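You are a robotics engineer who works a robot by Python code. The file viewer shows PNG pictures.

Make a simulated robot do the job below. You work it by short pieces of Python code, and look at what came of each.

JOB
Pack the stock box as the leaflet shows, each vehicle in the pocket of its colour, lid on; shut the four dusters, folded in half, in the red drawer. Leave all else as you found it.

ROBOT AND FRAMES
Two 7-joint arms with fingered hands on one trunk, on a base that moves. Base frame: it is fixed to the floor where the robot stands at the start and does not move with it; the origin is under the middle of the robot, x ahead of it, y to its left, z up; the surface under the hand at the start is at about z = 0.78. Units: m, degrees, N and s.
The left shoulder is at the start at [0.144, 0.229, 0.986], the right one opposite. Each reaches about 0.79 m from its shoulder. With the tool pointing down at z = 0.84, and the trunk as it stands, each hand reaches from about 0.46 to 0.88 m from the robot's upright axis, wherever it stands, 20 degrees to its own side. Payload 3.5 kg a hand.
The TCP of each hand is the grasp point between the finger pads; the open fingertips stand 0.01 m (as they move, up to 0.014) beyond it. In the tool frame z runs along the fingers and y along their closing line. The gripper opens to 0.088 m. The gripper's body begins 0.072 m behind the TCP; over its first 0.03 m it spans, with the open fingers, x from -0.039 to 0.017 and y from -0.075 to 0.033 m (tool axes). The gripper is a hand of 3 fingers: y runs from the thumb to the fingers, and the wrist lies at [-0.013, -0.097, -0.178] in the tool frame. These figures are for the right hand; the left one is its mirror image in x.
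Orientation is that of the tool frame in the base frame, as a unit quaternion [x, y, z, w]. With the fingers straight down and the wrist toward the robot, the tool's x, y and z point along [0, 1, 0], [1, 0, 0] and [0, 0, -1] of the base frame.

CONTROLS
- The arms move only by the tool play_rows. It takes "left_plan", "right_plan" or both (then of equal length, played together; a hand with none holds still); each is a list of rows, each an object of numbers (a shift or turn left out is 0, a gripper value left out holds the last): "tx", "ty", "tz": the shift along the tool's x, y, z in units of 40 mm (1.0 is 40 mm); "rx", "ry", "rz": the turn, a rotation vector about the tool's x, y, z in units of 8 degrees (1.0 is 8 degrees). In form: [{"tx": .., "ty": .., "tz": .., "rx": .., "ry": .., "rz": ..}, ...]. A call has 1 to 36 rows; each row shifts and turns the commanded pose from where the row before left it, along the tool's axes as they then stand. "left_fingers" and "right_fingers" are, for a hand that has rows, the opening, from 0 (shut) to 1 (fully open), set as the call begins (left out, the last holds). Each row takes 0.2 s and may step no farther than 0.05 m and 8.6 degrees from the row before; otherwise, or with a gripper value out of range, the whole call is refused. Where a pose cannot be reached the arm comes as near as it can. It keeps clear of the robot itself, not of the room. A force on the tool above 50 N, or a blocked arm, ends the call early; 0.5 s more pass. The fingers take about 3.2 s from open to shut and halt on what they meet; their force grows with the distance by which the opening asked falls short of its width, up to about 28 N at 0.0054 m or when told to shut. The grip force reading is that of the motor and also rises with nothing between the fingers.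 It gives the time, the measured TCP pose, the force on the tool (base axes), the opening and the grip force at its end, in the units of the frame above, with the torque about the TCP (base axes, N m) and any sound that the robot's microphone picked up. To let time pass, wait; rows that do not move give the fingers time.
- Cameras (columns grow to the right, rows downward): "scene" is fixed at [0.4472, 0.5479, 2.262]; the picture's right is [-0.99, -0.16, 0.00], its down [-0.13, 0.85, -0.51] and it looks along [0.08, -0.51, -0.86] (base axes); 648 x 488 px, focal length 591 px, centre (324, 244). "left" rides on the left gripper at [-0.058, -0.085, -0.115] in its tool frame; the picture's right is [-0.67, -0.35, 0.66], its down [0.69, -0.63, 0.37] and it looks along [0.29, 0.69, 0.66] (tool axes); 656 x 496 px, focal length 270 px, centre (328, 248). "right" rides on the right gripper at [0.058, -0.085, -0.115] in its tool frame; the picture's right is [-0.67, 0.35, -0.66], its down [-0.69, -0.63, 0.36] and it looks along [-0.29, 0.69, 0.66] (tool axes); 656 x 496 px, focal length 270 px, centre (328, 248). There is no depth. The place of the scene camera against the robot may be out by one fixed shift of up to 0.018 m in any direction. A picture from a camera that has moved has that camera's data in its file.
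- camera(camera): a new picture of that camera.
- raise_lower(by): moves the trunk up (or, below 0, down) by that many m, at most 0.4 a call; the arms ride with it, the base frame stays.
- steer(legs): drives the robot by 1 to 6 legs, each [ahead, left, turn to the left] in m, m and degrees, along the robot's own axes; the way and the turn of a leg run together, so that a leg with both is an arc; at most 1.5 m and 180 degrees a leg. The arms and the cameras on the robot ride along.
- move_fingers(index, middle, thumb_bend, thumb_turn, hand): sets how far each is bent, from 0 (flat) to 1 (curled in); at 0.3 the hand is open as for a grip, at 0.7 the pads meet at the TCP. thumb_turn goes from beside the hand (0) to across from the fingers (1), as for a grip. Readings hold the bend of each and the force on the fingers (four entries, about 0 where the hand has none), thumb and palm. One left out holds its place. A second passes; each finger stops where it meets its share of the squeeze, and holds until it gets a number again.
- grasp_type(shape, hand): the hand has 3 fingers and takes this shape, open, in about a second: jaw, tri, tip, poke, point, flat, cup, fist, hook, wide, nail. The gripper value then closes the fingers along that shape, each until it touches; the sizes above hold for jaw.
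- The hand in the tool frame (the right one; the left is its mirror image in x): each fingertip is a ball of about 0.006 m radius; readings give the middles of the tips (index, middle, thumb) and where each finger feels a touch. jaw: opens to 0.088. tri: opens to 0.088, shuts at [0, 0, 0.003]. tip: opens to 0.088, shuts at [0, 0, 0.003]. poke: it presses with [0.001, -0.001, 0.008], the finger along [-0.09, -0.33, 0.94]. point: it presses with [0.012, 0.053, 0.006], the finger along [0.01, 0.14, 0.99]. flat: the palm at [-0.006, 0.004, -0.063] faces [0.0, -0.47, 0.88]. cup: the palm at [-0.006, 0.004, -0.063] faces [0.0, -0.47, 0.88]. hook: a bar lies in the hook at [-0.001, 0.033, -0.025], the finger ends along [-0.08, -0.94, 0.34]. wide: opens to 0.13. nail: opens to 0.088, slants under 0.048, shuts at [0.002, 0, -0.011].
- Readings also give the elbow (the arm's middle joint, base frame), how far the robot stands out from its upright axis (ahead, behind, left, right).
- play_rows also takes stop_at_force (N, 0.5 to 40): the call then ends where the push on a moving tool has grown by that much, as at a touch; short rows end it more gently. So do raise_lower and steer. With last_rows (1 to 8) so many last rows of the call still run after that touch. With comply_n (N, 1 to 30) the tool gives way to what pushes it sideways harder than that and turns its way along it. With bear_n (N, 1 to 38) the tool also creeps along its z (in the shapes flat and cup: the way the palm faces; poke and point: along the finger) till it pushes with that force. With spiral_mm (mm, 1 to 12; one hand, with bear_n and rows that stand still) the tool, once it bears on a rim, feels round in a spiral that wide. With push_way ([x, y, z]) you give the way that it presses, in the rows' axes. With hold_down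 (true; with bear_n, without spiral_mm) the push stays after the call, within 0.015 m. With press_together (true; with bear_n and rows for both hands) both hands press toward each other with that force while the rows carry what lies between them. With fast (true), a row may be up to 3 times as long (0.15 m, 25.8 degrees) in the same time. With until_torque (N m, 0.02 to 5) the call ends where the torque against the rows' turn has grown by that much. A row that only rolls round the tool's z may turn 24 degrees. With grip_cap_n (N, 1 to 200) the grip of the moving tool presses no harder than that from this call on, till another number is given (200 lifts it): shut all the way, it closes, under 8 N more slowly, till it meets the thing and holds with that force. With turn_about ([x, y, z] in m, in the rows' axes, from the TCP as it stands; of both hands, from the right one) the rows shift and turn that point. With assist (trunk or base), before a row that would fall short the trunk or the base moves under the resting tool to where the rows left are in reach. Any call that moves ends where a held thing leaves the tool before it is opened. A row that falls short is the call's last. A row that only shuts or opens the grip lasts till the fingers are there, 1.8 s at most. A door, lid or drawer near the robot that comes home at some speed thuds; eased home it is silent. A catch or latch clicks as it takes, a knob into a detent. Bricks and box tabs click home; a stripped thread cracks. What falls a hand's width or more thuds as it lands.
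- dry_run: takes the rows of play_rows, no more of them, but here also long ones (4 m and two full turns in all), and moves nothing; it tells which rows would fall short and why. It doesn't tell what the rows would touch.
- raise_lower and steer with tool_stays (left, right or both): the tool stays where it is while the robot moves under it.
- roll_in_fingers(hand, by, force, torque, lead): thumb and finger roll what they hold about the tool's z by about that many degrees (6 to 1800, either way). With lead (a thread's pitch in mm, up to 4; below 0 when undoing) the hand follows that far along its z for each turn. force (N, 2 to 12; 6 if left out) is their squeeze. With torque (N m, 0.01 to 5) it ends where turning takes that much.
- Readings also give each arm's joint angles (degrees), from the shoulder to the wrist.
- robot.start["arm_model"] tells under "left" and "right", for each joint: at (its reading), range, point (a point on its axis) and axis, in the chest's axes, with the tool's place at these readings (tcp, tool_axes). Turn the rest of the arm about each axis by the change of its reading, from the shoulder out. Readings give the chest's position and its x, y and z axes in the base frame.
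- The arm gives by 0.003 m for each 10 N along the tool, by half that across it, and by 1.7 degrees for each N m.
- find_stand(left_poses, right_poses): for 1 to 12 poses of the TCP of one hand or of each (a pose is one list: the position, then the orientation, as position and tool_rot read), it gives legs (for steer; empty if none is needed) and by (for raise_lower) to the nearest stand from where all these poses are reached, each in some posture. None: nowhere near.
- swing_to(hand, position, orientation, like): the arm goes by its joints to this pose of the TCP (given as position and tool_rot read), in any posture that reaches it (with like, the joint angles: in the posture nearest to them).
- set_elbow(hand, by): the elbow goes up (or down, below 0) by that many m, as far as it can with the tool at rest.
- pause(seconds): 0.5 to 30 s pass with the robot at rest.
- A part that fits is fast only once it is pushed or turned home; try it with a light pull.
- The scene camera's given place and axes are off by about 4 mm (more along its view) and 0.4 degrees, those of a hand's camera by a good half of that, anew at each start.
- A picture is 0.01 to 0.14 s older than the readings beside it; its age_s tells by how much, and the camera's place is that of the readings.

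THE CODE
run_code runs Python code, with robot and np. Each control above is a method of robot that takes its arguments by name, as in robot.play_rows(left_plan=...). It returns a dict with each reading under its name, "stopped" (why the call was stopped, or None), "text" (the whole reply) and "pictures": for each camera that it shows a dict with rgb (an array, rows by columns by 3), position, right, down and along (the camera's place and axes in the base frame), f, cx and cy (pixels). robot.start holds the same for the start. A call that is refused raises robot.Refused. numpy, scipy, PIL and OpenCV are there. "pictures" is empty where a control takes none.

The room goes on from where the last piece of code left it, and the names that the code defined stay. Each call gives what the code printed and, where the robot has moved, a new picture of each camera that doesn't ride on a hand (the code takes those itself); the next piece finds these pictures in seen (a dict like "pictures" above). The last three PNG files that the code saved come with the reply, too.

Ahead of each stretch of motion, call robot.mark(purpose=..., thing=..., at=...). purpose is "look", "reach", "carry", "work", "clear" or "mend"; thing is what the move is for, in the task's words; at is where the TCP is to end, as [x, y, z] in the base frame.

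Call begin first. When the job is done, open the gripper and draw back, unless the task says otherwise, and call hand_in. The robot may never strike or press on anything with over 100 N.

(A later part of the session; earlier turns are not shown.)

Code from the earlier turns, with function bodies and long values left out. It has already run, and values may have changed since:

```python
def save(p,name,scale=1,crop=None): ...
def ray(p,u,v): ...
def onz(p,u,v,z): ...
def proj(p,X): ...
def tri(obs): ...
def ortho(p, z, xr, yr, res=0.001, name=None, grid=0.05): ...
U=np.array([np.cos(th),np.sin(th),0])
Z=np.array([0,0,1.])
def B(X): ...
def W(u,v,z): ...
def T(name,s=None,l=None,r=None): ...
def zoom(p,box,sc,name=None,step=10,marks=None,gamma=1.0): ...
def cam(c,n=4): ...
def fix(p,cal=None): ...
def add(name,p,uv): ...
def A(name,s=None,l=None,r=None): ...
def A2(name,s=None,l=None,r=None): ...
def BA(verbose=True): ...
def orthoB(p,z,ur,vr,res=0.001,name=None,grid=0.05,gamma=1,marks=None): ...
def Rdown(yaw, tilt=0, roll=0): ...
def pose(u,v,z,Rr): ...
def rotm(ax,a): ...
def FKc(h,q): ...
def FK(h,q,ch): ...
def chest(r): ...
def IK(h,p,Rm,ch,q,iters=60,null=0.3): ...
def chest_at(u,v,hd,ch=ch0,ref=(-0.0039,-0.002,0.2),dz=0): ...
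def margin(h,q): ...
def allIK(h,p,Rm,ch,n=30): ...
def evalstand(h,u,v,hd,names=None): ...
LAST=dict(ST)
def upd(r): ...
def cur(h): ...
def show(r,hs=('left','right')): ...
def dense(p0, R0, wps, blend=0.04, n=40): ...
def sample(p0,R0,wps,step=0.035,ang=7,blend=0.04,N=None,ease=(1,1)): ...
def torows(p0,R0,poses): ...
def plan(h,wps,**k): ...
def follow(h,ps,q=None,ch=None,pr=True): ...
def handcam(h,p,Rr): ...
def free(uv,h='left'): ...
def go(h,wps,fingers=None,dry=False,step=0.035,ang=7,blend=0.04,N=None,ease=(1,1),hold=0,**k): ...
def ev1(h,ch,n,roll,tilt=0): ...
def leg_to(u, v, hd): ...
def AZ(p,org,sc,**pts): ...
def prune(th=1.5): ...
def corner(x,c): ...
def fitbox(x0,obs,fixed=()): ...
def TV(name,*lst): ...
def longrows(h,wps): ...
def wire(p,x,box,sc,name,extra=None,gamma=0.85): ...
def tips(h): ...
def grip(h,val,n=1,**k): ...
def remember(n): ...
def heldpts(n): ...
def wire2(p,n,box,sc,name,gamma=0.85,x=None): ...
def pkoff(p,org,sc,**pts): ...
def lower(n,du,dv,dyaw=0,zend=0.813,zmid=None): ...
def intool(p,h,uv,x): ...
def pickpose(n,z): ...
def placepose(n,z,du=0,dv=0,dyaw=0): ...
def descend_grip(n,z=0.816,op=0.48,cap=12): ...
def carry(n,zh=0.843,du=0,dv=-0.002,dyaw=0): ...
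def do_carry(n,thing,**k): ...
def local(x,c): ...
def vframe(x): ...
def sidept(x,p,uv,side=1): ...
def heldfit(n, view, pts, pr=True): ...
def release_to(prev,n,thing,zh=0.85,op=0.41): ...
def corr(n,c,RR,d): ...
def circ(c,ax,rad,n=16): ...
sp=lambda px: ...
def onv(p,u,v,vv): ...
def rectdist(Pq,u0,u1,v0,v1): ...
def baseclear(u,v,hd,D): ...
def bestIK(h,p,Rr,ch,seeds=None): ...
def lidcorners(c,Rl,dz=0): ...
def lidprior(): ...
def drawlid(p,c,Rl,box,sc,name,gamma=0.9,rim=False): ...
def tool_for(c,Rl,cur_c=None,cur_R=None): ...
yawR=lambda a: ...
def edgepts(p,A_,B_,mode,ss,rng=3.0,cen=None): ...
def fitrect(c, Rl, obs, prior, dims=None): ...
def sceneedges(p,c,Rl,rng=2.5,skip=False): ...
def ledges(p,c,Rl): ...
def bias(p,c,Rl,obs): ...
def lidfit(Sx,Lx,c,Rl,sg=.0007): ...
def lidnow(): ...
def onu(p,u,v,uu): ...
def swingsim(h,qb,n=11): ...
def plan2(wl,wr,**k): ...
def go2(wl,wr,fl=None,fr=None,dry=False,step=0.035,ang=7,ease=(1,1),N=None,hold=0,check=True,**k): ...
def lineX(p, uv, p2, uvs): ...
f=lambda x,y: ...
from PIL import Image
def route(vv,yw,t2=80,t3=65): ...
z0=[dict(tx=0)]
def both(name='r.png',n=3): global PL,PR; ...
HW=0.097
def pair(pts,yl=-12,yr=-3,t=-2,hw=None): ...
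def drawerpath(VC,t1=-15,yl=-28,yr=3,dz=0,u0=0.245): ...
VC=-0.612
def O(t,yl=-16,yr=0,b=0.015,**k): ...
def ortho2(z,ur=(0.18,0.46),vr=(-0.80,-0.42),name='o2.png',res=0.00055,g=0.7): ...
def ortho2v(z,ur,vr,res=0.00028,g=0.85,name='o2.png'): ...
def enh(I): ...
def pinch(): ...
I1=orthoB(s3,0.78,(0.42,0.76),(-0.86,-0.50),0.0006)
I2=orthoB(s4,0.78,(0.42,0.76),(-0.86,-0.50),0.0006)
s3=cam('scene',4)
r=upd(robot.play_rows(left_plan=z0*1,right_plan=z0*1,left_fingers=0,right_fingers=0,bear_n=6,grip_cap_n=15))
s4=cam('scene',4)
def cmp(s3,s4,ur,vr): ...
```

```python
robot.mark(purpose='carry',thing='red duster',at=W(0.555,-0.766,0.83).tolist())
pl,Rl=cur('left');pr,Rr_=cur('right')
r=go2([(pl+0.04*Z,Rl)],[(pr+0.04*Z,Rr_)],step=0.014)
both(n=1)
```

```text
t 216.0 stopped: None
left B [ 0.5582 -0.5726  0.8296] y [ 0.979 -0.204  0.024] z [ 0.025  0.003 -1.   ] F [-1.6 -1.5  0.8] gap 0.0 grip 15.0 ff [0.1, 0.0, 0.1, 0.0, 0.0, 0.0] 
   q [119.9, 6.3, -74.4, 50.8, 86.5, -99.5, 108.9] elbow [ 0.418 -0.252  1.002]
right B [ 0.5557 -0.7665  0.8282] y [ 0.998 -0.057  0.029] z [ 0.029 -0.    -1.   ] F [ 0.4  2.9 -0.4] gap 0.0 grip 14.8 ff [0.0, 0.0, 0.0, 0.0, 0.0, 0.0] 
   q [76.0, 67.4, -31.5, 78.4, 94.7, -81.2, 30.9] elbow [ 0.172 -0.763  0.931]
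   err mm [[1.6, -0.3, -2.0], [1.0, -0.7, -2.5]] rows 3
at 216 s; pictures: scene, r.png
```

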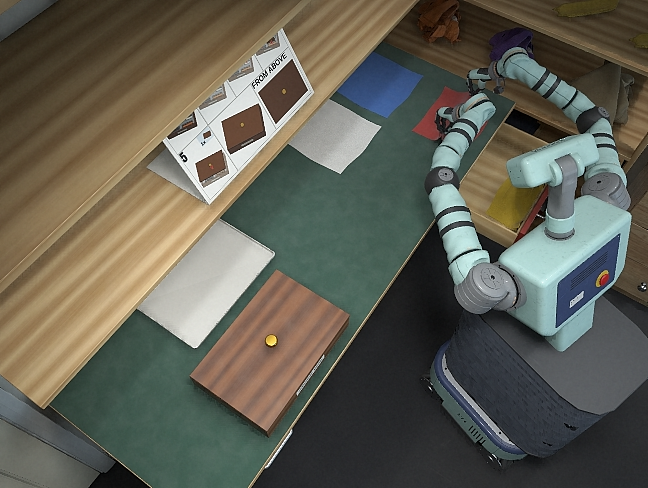

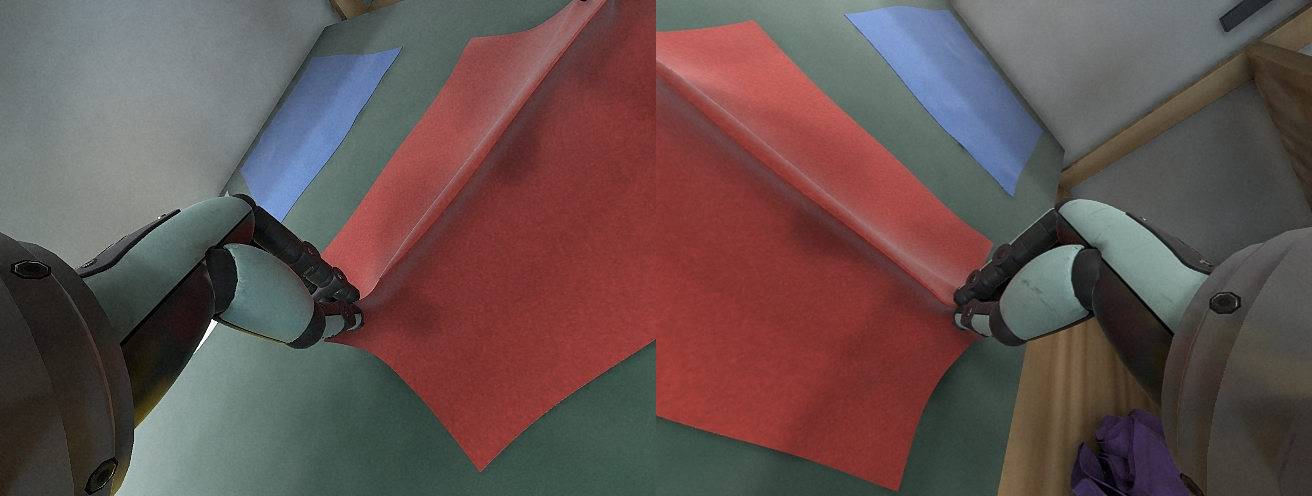

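```python
ortho2(0.781,(0.42,0.72),(-0.85,-0.50),res=0.0005,g=1)
for h in ('left','right'):print([B(t).round(4) for t in tips(h)])
print(B(onz(PL,482,471,0.781)),B(onz(PR,242,490,0.781)),B(onz(PL,471,38,0.781)),B(onz(PR,97,21,0.781)),B(onz(PR,337,243,0.781)))
```

```text
[array([ 0.5576, -0.5779,  0.8269]), array([ 0.5585, -0.5643,  0.8262]), array([ 0.5473, -0.5706,  0.8274])]
[array([ 0.5534, -0.7613,  0.8274]), array([ 0.553 , -0.7742,  0.8256]), array([ 0.5451, -0.7668,  0.8248])]
[ 0.4718 -0.5558  0.781 ] [ 0.4726 -0.7952  0.781 ] [ 0.6579 -0.7923  0.781 ] [ 0.6512 -0.5564  0.781 ] [ 0.6583 -0.7908  0.781 ]
at 216 s; pictures: o2.png
```

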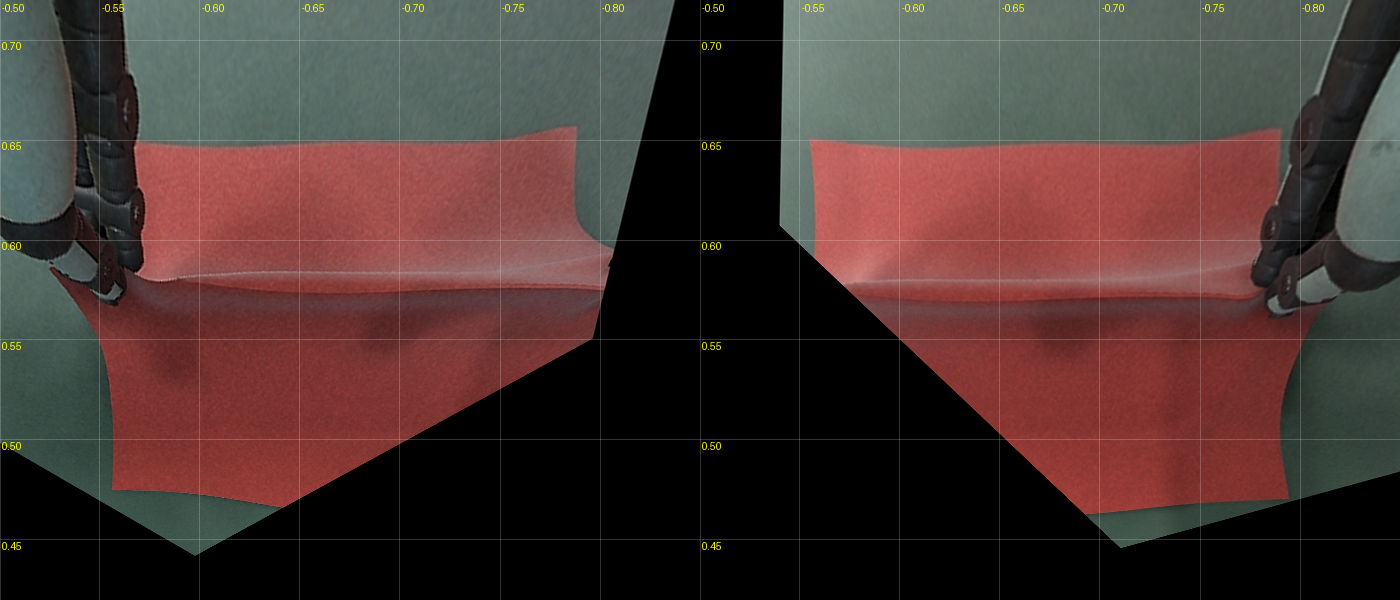

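```python
robot.mark(purpose='carry',thing='red duster',at=W(0.25,VC-HW,0.80).tolist())
path=[(0.553,-0.668,0.915,O(0,-14,-3,0.04,du=0.001)),(0.37,-0.635,0.925,O(-14,-23,0,0.05)),(0.262,VC,0.86,O(-28,-25,0,0.04)),(0.25,VC,0.80,O(-29,-25,0))]
r=go2(*pair(path),step=0.028)
import time
both(n=1);time.sleep(1.0);both(n=1)
ortho2v(0.66,(0.19,0.37),(-0.77,-0.46))
```

```text
t 220.0 stopped: None
left B [ 0.2494 -0.5138  0.8006] y [ 0.794 -0.372 -0.48 ] z [-0.437  0.199 -0.877] F [-0.2 -5.7  1.1] gap 0.0 grip 14.9 ff [0.1, 0.1, 0.1, 0.1, 0.0, 0.1] 
   q [122.4, 5.3, -74.2, 90.4, 122.6, -109.3, 139.7] elbow [ 0.411 -0.259  1.013]
right B [ 0.2491 -0.7102  0.8005] y [ 0.877  0.    -0.481] z [-0.481 -0.002 -0.877] F [-0.3  5.7 -0.9] gap 0.0 grip 14.8 ff [0.1, 0.0, 0.1, 0.1, 0.1, 0.0] 
   q [57.6, 120.3, -43.4, 127.9, 126.3, -72.9, 34.5] elbow [-0.025 -0.754  1.096]
   err mm [[-0.6, 1.2, 0.6], [-0.9, -1.2, 0.5]] rows 18
at 221 s; pictures: scene, r.png, o2.png
```

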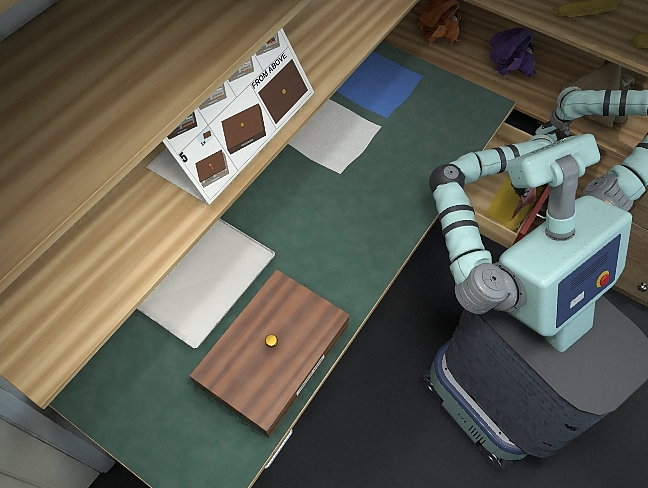

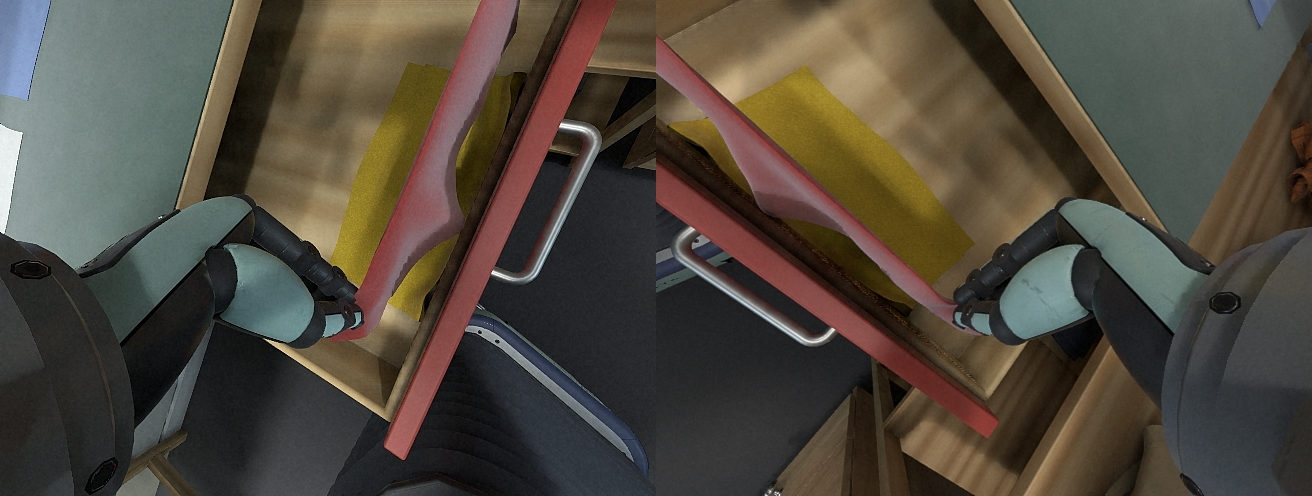

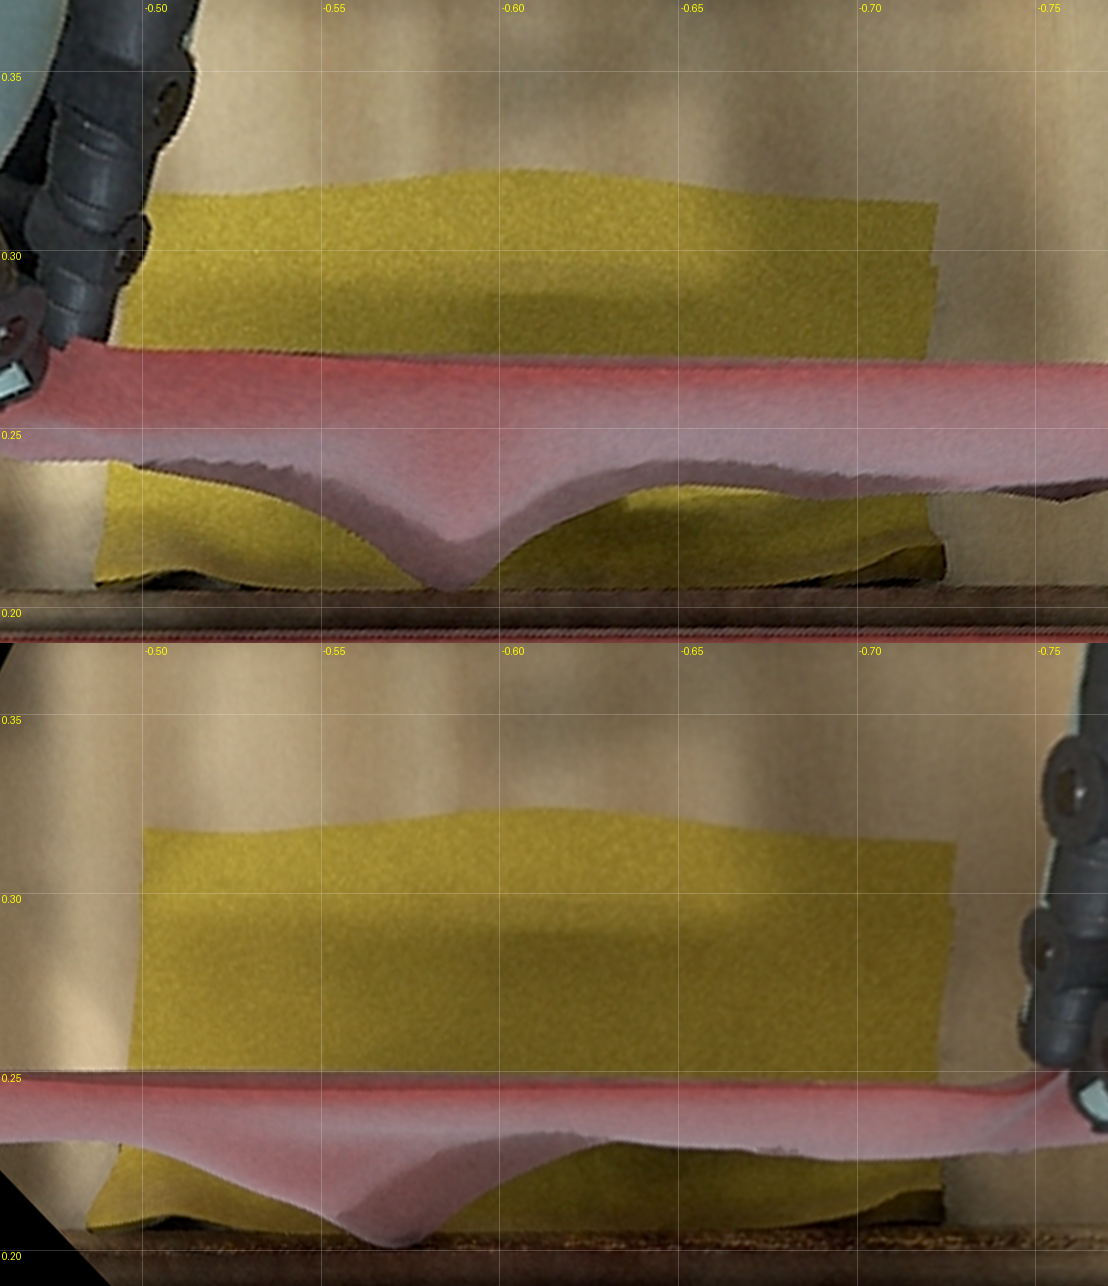

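```python
robot.mark(purpose='work',thing='red duster',at=W(0.343,VC-0.095,0.68).tolist())
lay=[(0.251,VC,0.782,O(-29,-25,0,0.004)),(0.260,VC,0.763,O(-28,-25,0,0.006)),(0.283,VC,0.744,O(-24,-24,0,0.01)),(0.317,VC,0.71,O(-18,-21,0,0.01)),(0.345,VC,0.681,O(-13,-18,0))]
r=go2(*pair(lay,hw=0.0955),step=0.014)
both(n=2)
ortho2v(0.658,(0.19,0.40),(-0.77,-0.46),res=0.00032)
```

```text
t 224.5 stopped: None
left B [ 0.3464 -0.5171  0.6795] y [ 0.925 -0.305 -0.225] z [-0.213  0.075 -0.974] F [ 0.3 -0.3  0. ] gap 0.0 grip 14.9 ff [0.0, 0.0, 0.0, 0.1, 0.0, 0.0] 
   q [109.6, 6.4, -87.0, 88.5, 93.0, -102.9, 141.4] elbow [ 0.428 -0.239  0.941]
right B [ 0.3443 -0.708   0.6798] y [ 0.972  0.003 -0.234] z [-0.234 -0.002 -0.972] F [-1.1  1.1  1.5] gap 0.0 grip 15.4 ff [0.1, 0.1, 0.0, 0.0, 0.1, 0.0] 
   q [49.6, 96.1, -46.4, 119.2, 87.8, -55.7, 43.3] elbow [ 0.032 -0.792  0.984]
   err mm [[1.4, -0.6, -1.5], [-0.7, -0.5, -1.2]] rows 13
at 225 s; pictures: scene, r.png, o2.png
```

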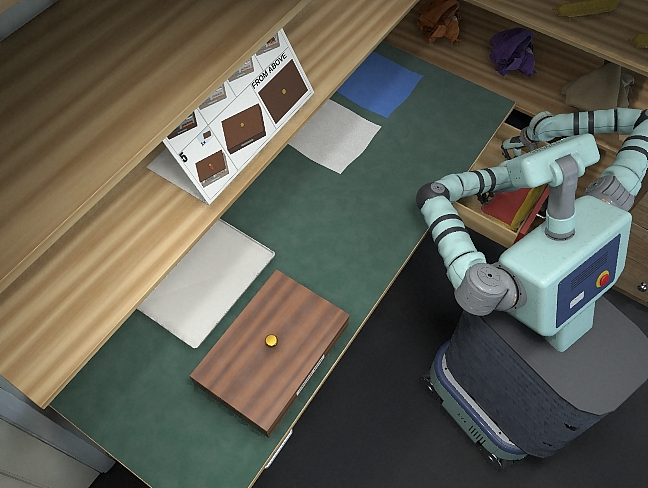

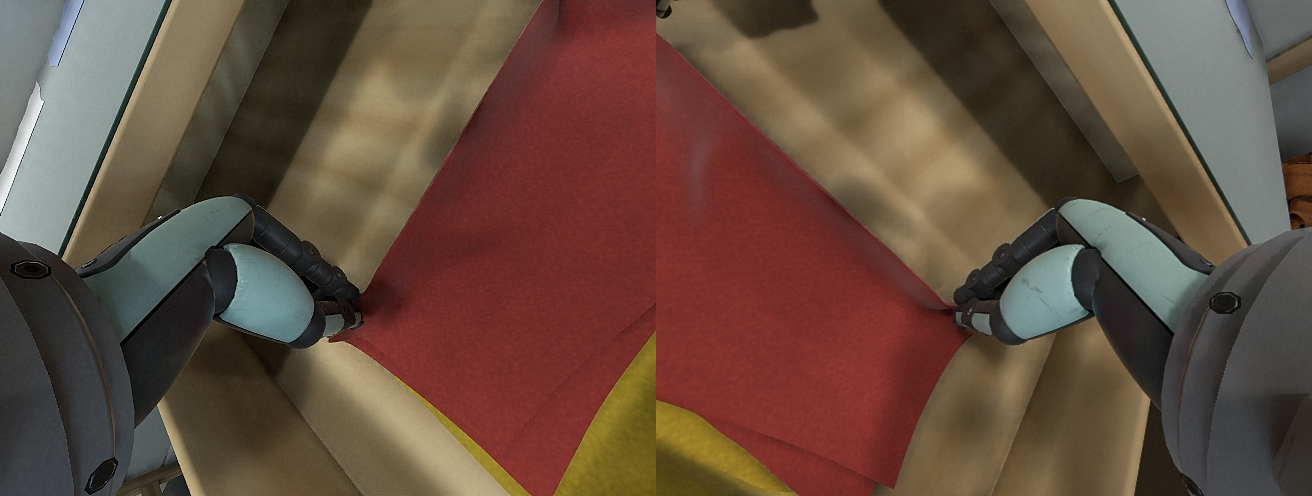

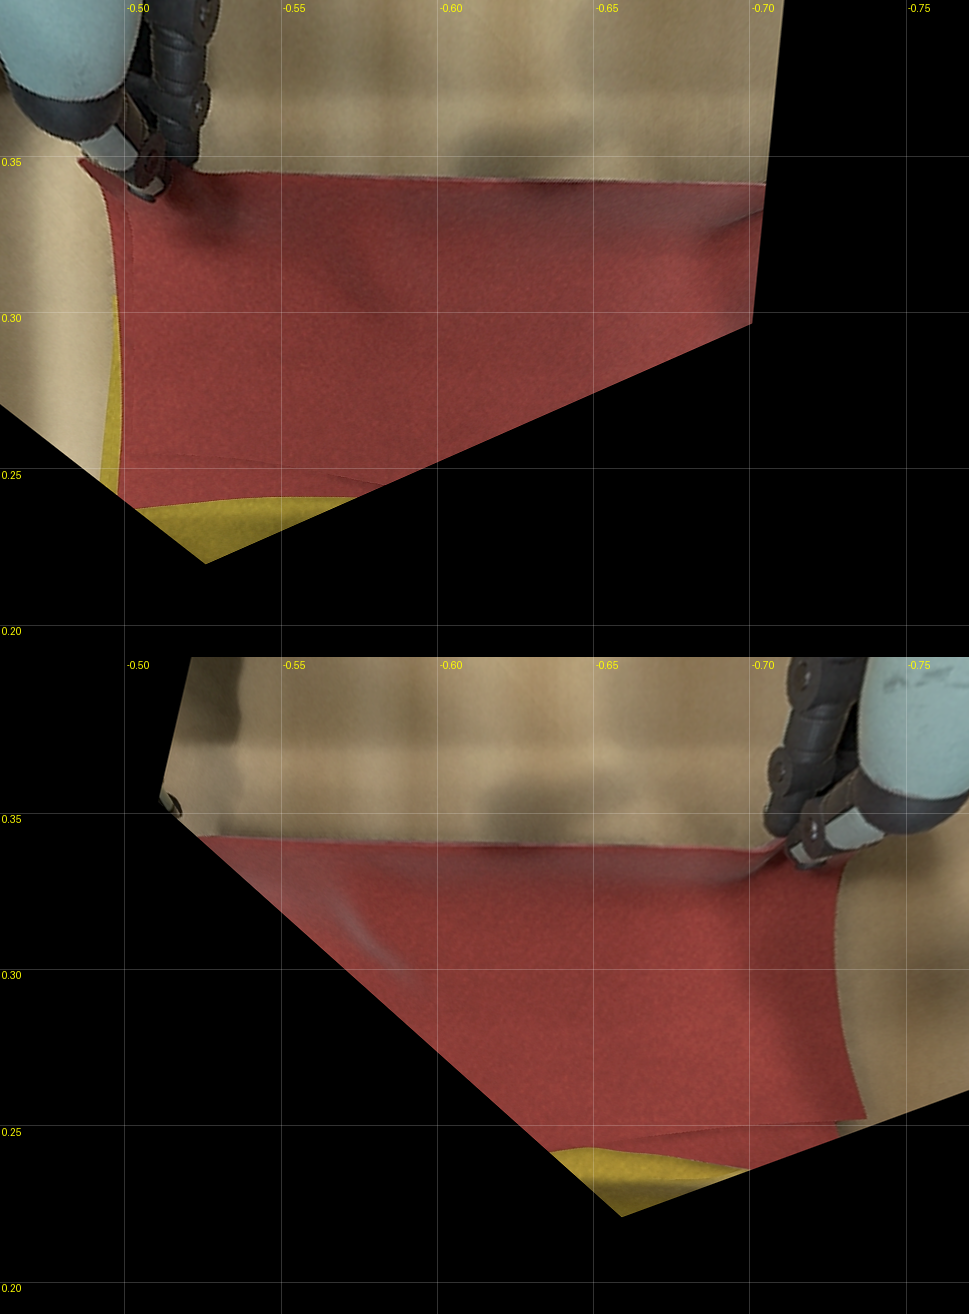

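```python
robot.mark(purpose='work',thing='red duster',at=W(0.353,VC-0.0955,0.669).tolist())
r=go2(*pair([(0.353,VC,0.670,O(-10,-18,0))],hw=0.0955),step=0.008)
robot.mark(purpose='clear',thing='red duster',at=W(0.34,VC-0.0955,0.79).tolist())
r=upd(robot.play_rows(left_plan=z0,right_plan=z0,left_fingers=0.2,right_fingers=0.2));show(r)
r=go2(*pair([(0.350,VC,0.70,O(-10,-18,0)),(0.342,VC+0.01,0.79,O(-10,-20,-3))],hw=0.097),fl=0.45,fr=0.45,step=0.03)
both(n=2)
ortho2v(0.657,(0.19,0.40),(-0.77,-0.46),res=0.00032)
```

```text
t 225.4 stopped: None
left B [ 0.3527 -0.5167  0.6703] y [ 0.937 -0.303 -0.176] z [-0.168  0.05  -0.984] F [-0.3 -0.4  0. ] gap 0.0 grip 14.5 ff [0.0, 0.0, 0.1, 0.0, 0.0, 0.0] 
   q [109.0, 6.3, -88.8, 89.0, 89.4, -102.6, 143.5] elbow [ 0.428 -0.239  0.937]
right B [ 0.3534 -0.7073  0.6702] y [ 0.985  0.004 -0.17 ] z [-0.17   0.007 -0.985] F [-1.   1.4  0.8] gap 0.0 grip 14.8 ff [0.0, 0.1, 0.1, 0.0, 0.0, 0.0] 
   q [47.3, 95.0, -46.1, 118.6, 82.0, -50.4, 43.8] elbow [ 0.031 -0.792  0.976]
   err mm [[-0.3, -0.2, 0.3], [0.4, 0.2, 0.2]] rows 2
t 226.4 stopped: None
left B [ 0.3528 -0.5166  0.6703] y [ 0.937 -0.303 -0.176] z [-0.168  0.05  -0.984] F [-0.4  0.2  0. ] gap 0.0196 grip 0.1 ff [0.1, 0.0, 0.0, 0.1, 0.0, 0.0] 
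   q [109.0, 6.3, -88.8, 89.0, 89.4, -102.6, 143.5] elbow [ 0.428 -0.239  0.937]
right B [ 0.3534 -0.7074  0.6702] y [ 0.985  0.004 -0.17 ] z [-0.17   0.007 -0.985] F [-0.9  0.7  0.8] gap 0.0184 grip 0.0 ff [0.0, 0.0, 0.0, 0.0, 0.0, 0.0] 
   q [47.3, 95.0, -46.1, 118.6, 82.0, -50.3, 43.8] elbow [ 0.031 -0.792  0.976]
t 228.1 stopped: None
left B [ 0.3422 -0.5052  0.7901] y [ 0.926 -0.335 -0.175] z [-0.164  0.063 -0.985] F [ 0.6  1.1 -0.6] gap 0.04 grip 0.1 ff [0.0, 0.0, 0.0, 0.1, 0.1, 0.0] 
   q [122.5, 12.9, -80.4, 97.6, 107.6, -111.1, 146.1] elbow [ 0.435 -0.228  1.022]
right B [ 0.3424 -0.6984  0.7896] y [ 0.984 -0.052 -0.169] z [-0.169  0.003 -0.986] F [ 0.3  0.4 -0.5] gap 0.0384 grip 0.0 ff [0.0, 0.0, 0.1, 0.0, 0.1, 0.0] 
   q [55.3, 109.8, -38.7, 126.7, 102.6, -58.9, 46.5] elbow [ 0.003 -0.776  1.054]
   err mm [[0.2, -0.2, 0.1], [0.4, 0.6, -0.4]] rows 6
at 228 s; pictures: scene, r.png, o2.png
```

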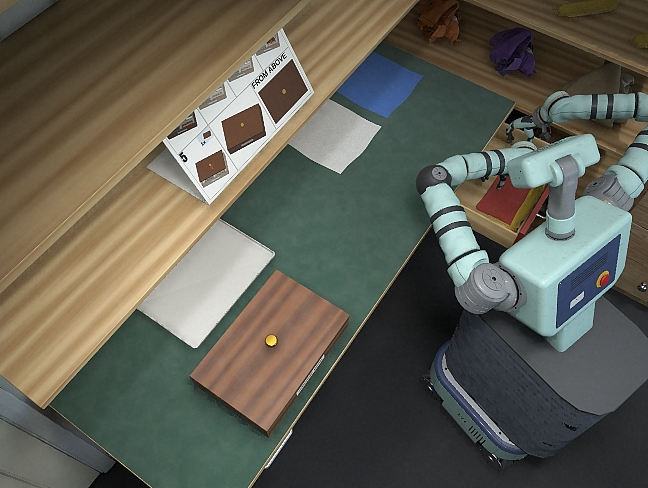

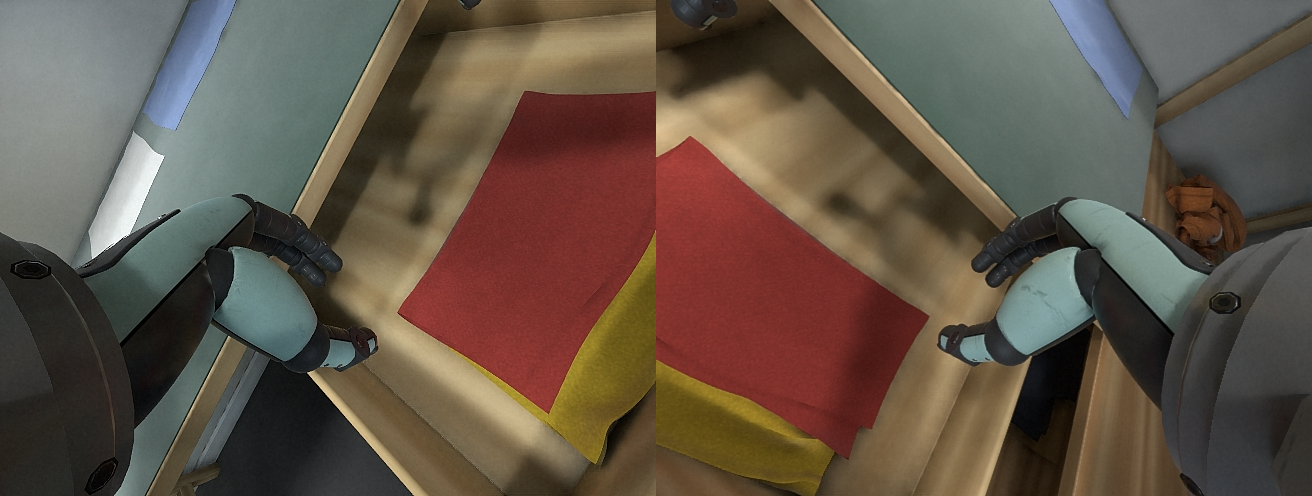

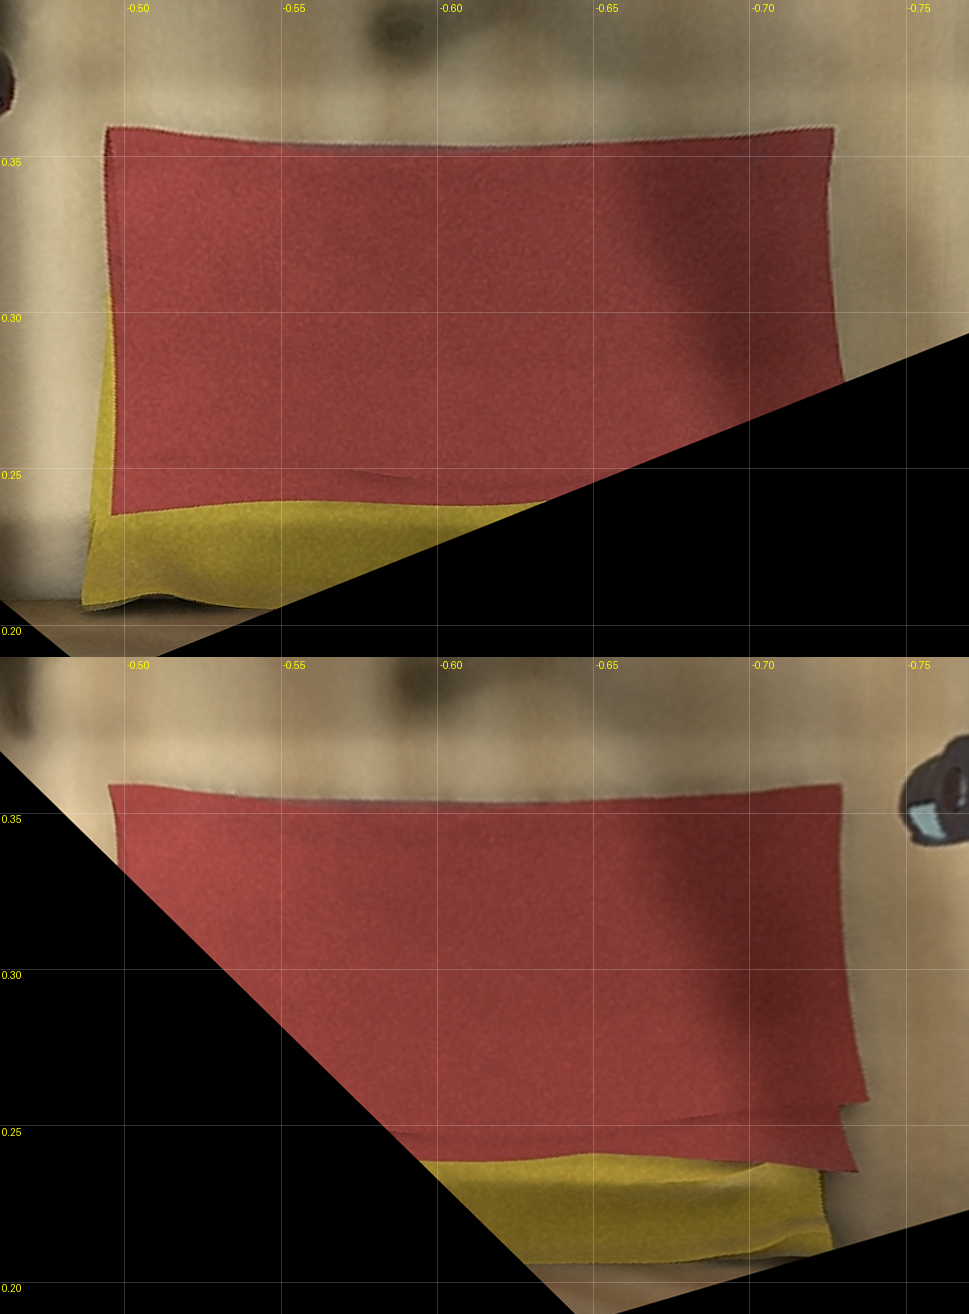

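```python
def tcp_for(c,R,off=(0,0.0495,0.003)):return c-R.apply(off)
RLd=Rdown(-20,-3);RRd=Rdown(-15,-3)
for uR in (0.765,0.757,0.75):
    cl=W(0.765,-0.394,0.792);cr=W(uR,-0.672,0.792)
    tl=tcp_for(cl,RLd);tr=tcp_for(cr,RRd)
    wl=[(W(0.38,-0.48,0.84),Rdown(-20,-6),0.04),(tl+W(-0.05,0,0.04),RLd,0.03),(tl,RLd)]
    wr=[(W(0.38,-0.69,0.84),Rdown(-6,-6),0.04),(tr+W(-0.05,0,0.04),RRd,0.03),(tr,RRd)]
    print(uR,B(tl),B(tr));go2(wl,wr,dry=True)
print(robot.find_stand(right_poses=[list(tcp_for(W(0.765,-0.672,0.787),RRd))+list(RRd.as_quat())])['text'])
```

```text
0.765 [ 0.7187 -0.3771  0.7976] [ 0.7174 -0.6592  0.7976]
15 right hand would fall short: row 15 (row 15: the arm is stretched; short by 0.01 m and 0.0 degrees; the last pose is in reach with the trunk moved by -0.05 m; with assist the robot looks for a place from which the rows are in reach)
left fingertips at the last pose, as now bent (base frame): [[0.506, -0.669, 0.793], [0.516, -0.659, 0.792], [0.473, -0.628, 0.796]]
right fingertips at the last pose, as now bent (base frame): [[0.394, -0.914, 0.791], [0.385, -0.925, 0.791], [0.351, -0.885, 0.796]]
0.757 [ 0.7187 -0.3771  0.7976] [ 0.7094 -0.6592  0.7976]
15 right hand would fall short: row 15 (row 15: the arm is stretched; short by 0.003 m and 0.0 degrees; the last pose is in reach with the trunk moved by -0.05 m; with assist the robot looks for a place from which the rows are in reach)
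left fingertips at the last pose, as now bent (base frame): [[0.506, -0.669, 0.793], [0.516, -0.659, 0.792], [0.473, -0.628, 0.796]]
right fingertips at the last pose, as now bent (base frame): [[0.387, -0.91, 0.791], [0.378, -0.921, 0.791], [0.344, -0.881, 0.796]]
0.75 [ 0.7187 -0.3771  0.7976] [ 0.7024 -0.6592  0.7976]
15 every row is in reach
left fingertips at the last pose, as now bent (base frame): [[0.506, -0.669, 0.793], [0.516, -0.659, 0.792], [0.473, -0.628, 0.796]]
right fingertips at the last pose, as now bent (base frame): [[0.38, -0.908, 0.791], [0.371, -0.918, 0.791], [0.337, -0.878, 0.796]]
legs: [[0.15, 0.15, 0.0]]
by: 0.0
at 228 s; pictures: scene
```

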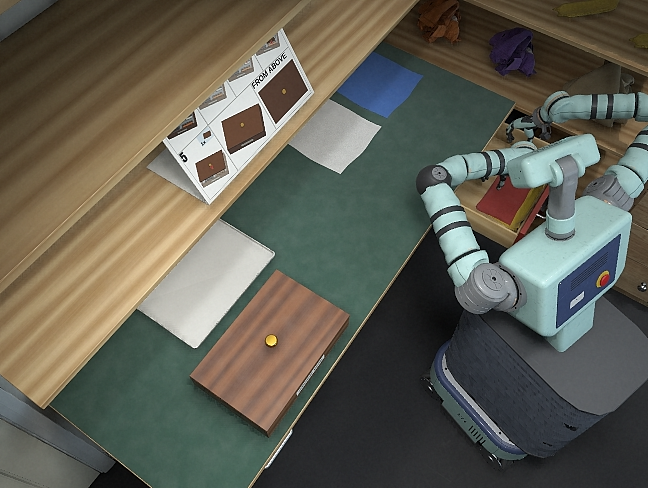

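```python
RLd=Rdown(-20,-1);RRd=Rdown(-15,0)
cl=W(0.762,-0.394,0.7915);cr=W(0.754,-0.672,0.7915)
tl=tcp_for(cl,RLd);tr=tcp_for(cr,RRd)
wl=[(W(0.375,-0.485,0.84),Rdown(-20,-6),0.04),(tl+W(-0.07,0,0.035),RLd,0.04),(tl,RLd)]
wr=[(W(0.375,-0.69,0.84),Rdown(-6,-6),0.04),(tr+W(-0.07,0,0.035),RRd,0.04),(tr,RRd)]
a,pa,b,pb=plan2(wl,wr,step=0.035)
ext=[dict(tz=0.15)]
print(robot.dry_run(left_plan=a+ext,right_plan=b+ext)['text'][:200])
robot.mark(purpose='reach',thing='white and blue dusters',at=tr.tolist())
r=go2(wl,wr,fl=1.0,fr=1.0,step=0.035)
for h in ('left','right'):print(LAST[h+'_fingertips'],[B(t).round(4) for t in tips(h)])
both(n=2)
```

```text
every row is in reach
left fingertips at the last pose, as now bent (base frame): [[0.503, -0.668, 0.785], [0.513, -0.658, 0.785], [0.47, -0.627, 0.787]]
right fingertips at the last pose, as now bent
t 232.0 stopped: None
left B [ 0.7153 -0.3793  0.7945] y [ 0.937 -0.349 -0.019] z [-0.02   0.002 -1.   ] F [0.1 0.5 0.8] gap 0.0876 grip 0.0 ff [0.0, 0.0, 0.1, 0.0, 0.1, 0.1] 
   q [101.6, 39.6, -64.7, 69.1, 80.6, -84.0, 76.6] elbow [ 0.498 -0.076  0.96 ]
right B [ 0.7054 -0.6609  0.7925] y [ 0.966 -0.258 -0.007] z [-0.007  0.001 -1.   ] F [0.5 0.6 1.5] gap 0.082 grip 0.1 ff [0.0, 0.0, 0.0, 0.0, 0.0, 0.1] 
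   q [100.0, 34.7, -48.5, 36.5, 76.8, -73.1, 38.9] elbow [ 0.318 -0.626  0.951]
   err mm [[-0.2, -2.2, -0.9], [-0.8, -1.7, -2.0]] rows 14
[[-0.0052, 0.0492, 0.0019], [0.0099, 0.0504, 0.0024], [0.0008, -0.0513, 0.0014]] [array([ 0.7596, -0.4014,  0.7917]), array([ 0.766 , -0.3876,  0.7911]), array([ 0.6675, -0.3607,  0.7941])]
[[0.0045, 0.0481, 0.0033], [-0.009, 0.0495, 0.0034], [0.0006, -0.0505, 0.001]] [array([ 0.753 , -0.669 ,  0.7889]), array([ 0.7509, -0.6824,  0.7888]), array([ 0.6568, -0.6473,  0.7919])]
at 232 s; pictures: scene, r.png
```

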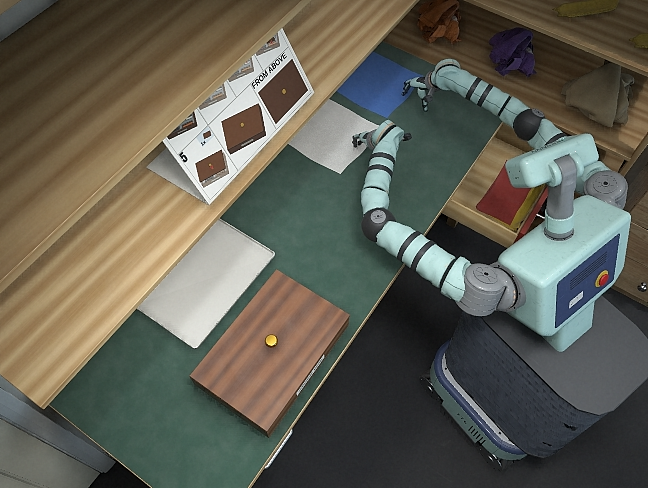

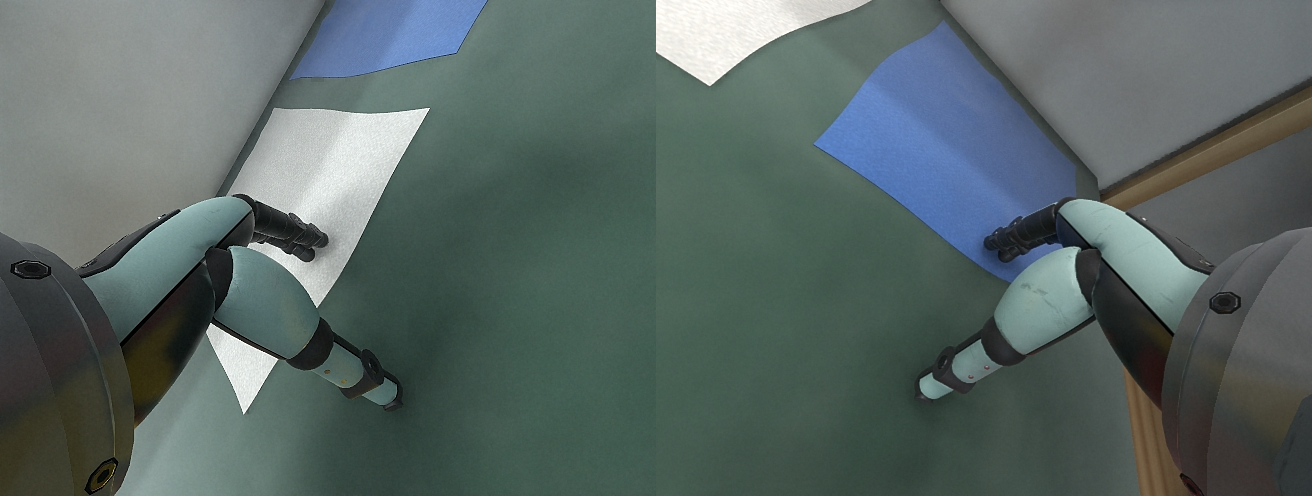

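```python
robot.mark(purpose='work',thing='white and blue dusters',at=(cur('right')[0]-0.08*U).tolist())
def dragrows(h,steps):
    p,Rr=cur(h);ps=[];s=0
    for d in steps:s+=d;ps.append((p-s*U,Rr))
    return torows(p,Rr,ps)
r=upd(robot.play_rows(left_plan=[dict(tz=0.08)]+z0*4,right_plan=[dict(tz=0.03)]+z0*4,bear_n=5));show(r)
for h in ('left','right'):print([B(t).round(4) for t in tips(h)])
st=[0.005,0.012,0.018,0.02,0.017,0.008]
r=upd(robot.play_rows(left_plan=dragrows('left',st),right_plan=dragrows('right',st),bear_n=5));show(r)
for h in ('left','right'):print([B(t).round(4) for t in tips(h)])
both(n=1)
```

```text
t 233.3 stopped: None
left B [ 0.7155 -0.3796  0.7915] y [ 0.937 -0.349 -0.012] z [-0.013  0.001 -1.   ] F [-1.9  0.8  4.5] gap 0.088 grip 0.1 ff [0.1, 0.1, 0.0, 0.0, 0.0, 0.0] 
   q [101.2, 39.4, -64.8, 69.0, 79.5, -83.2, 76.6] elbow [ 0.498 -0.076  0.957]
right B [ 0.7043 -0.6601  0.7892] y [ 0.966 -0.258 -0.004] z [-0.004 -0.002 -1.   ] F [0.5 0.4 2.8] gap 0.082 grip 0.0 ff [0.0, 0.0, 0.0, 0.0, 0.0, 0.0] 
   q [99.5, 34.6, -48.6, 36.8, 76.4, -72.5, 39.0] elbow [ 0.318 -0.627  0.948]
[array([ 0.7598, -0.4016,  0.789 ]), array([ 0.7662, -0.3879,  0.7884]), array([ 0.6677, -0.3609,  0.7907])]
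[array([ 0.7519, -0.6682,  0.7857]), array([ 0.7498, -0.6816,  0.7857]), array([ 0.6556, -0.6465,  0.7884])]
t 235.0 stopped: None
left B [ 0.6359 -0.3793  0.7914] y [ 0.937 -0.349 -0.008] z [-0.008 -0.    -1.   ] F [ 2.  -0.3  4.9] gap 0.088 grip 0.2 ff [0.0, 0.0, 0.0, 0.0, 0.1, 0.1] 
   q [100.0, 44.5, -66.8, 91.3, 80.7, -93.8, 96.6] elbow [ 0.499 -0.049  0.959]
right B [ 0.6244 -0.6597  0.7889] y [ 0.966 -0.258  0.007] z [ 0.006 -0.005 -1.   ] F [2.2 1.2 5.1] gap 0.082 grip 0.1 ff [0.0, 0.0, 0.1, 0.0, 0.0, 0.0] 
   q [86.5, 52.5, -46.9, 75.9, 77.9, -83.1, 60.1] elbow [ 0.247 -0.712  0.922]
[array([ 0.6801, -0.4014,  0.7891]), array([ 0.6868, -0.3892,  0.789 ]), array([ 0.5881, -0.3606,  0.7904])]
[array([ 0.6721, -0.6678,  0.7859]), array([ 0.6699, -0.6812,  0.7859]), array([ 0.5748, -0.6464,  0.7874])]
at 235 s; pictures: scene, r.png
```

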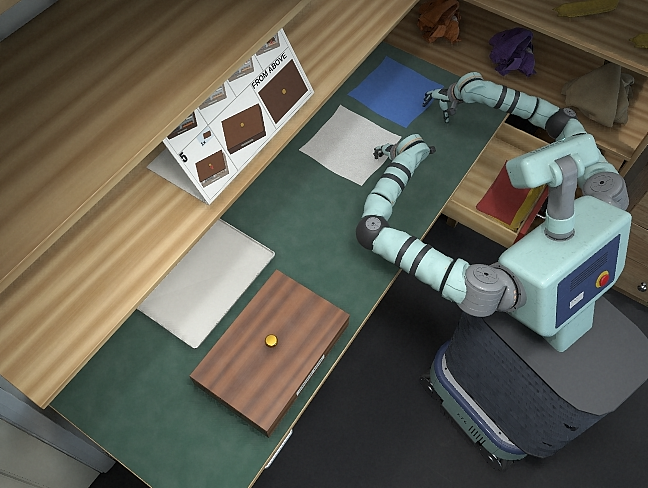

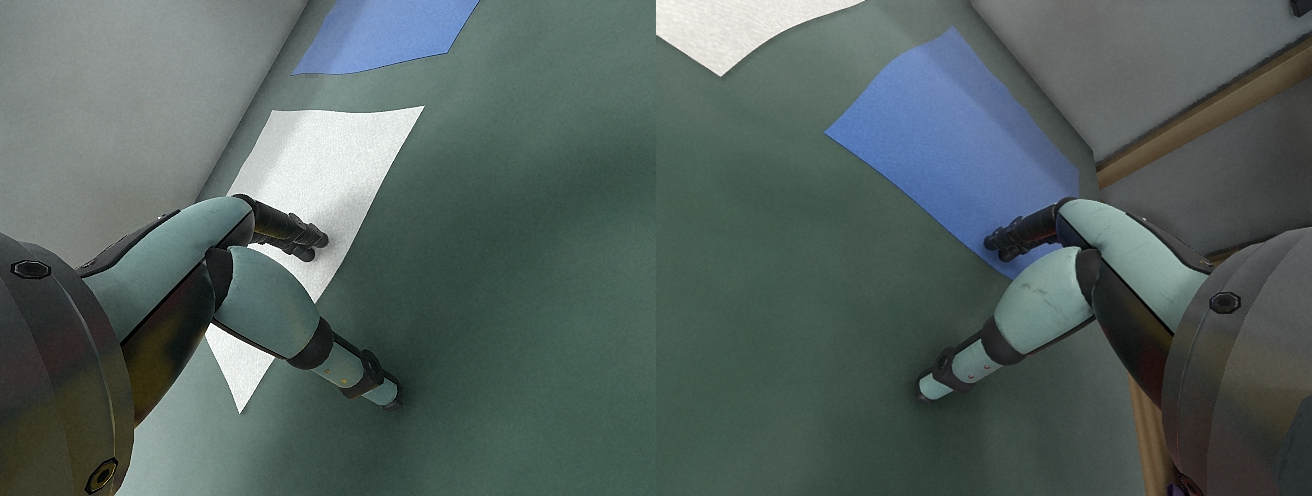

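```python
robot.mark(purpose='work',thing='white and blue dusters',at=(cur('right')[0]-0.19*U).tolist())
st=np.array([0.008,0.018,0.025,0.028,0.028,0.028,0.025,0.02,0.01])
r=upd(robot.play_rows(left_plan=dragrows('left',st*0.17/0.19),right_plan=dragrows('right',st),bear_n=5));show(r)
both(n=3)
s3=cam('scene',4)
ortho2(0.7805,(0.42,0.80),(-0.85,-0.22),res=0.0008,g=1)
orthoB(s3,0.7805,(0.42,0.80),(-0.85,-0.22),0.0006,'o.png')
```

```text
t 237.3 stopped: None
left B [ 0.4651 -0.3799  0.7909] y [ 0.938 -0.346 -0.004] z [-0.004  0.001 -1.   ] F [ 1.6 -0.5  5.1] gap 0.088 grip 0.0 ff [0.0, 0.0, 0.1, 0.0, 0.0, 0.0] 
   q [107.8, 42.0, -76.2, 121.4, 92.3, -114.7, 138.7] elbow [ 0.498 -0.074  0.989]
right B [ 0.4335 -0.6594  0.7897] y [ 0.966 -0.258  0.003] z [ 0.002 -0.004 -1.   ] F [3.7 2.  3.2] gap 0.0872 grip 0.0 ff [0.0, 0.0, 0.1, 0.0, 0.1, 0.1] 
   q [64.9, 85.9, -39.2, 124.0, 82.8, -81.1, 80.1] elbow [ 0.085 -0.79   0.966]
at 237 s; pictures: scene, r.png, o2.png, o.png
```

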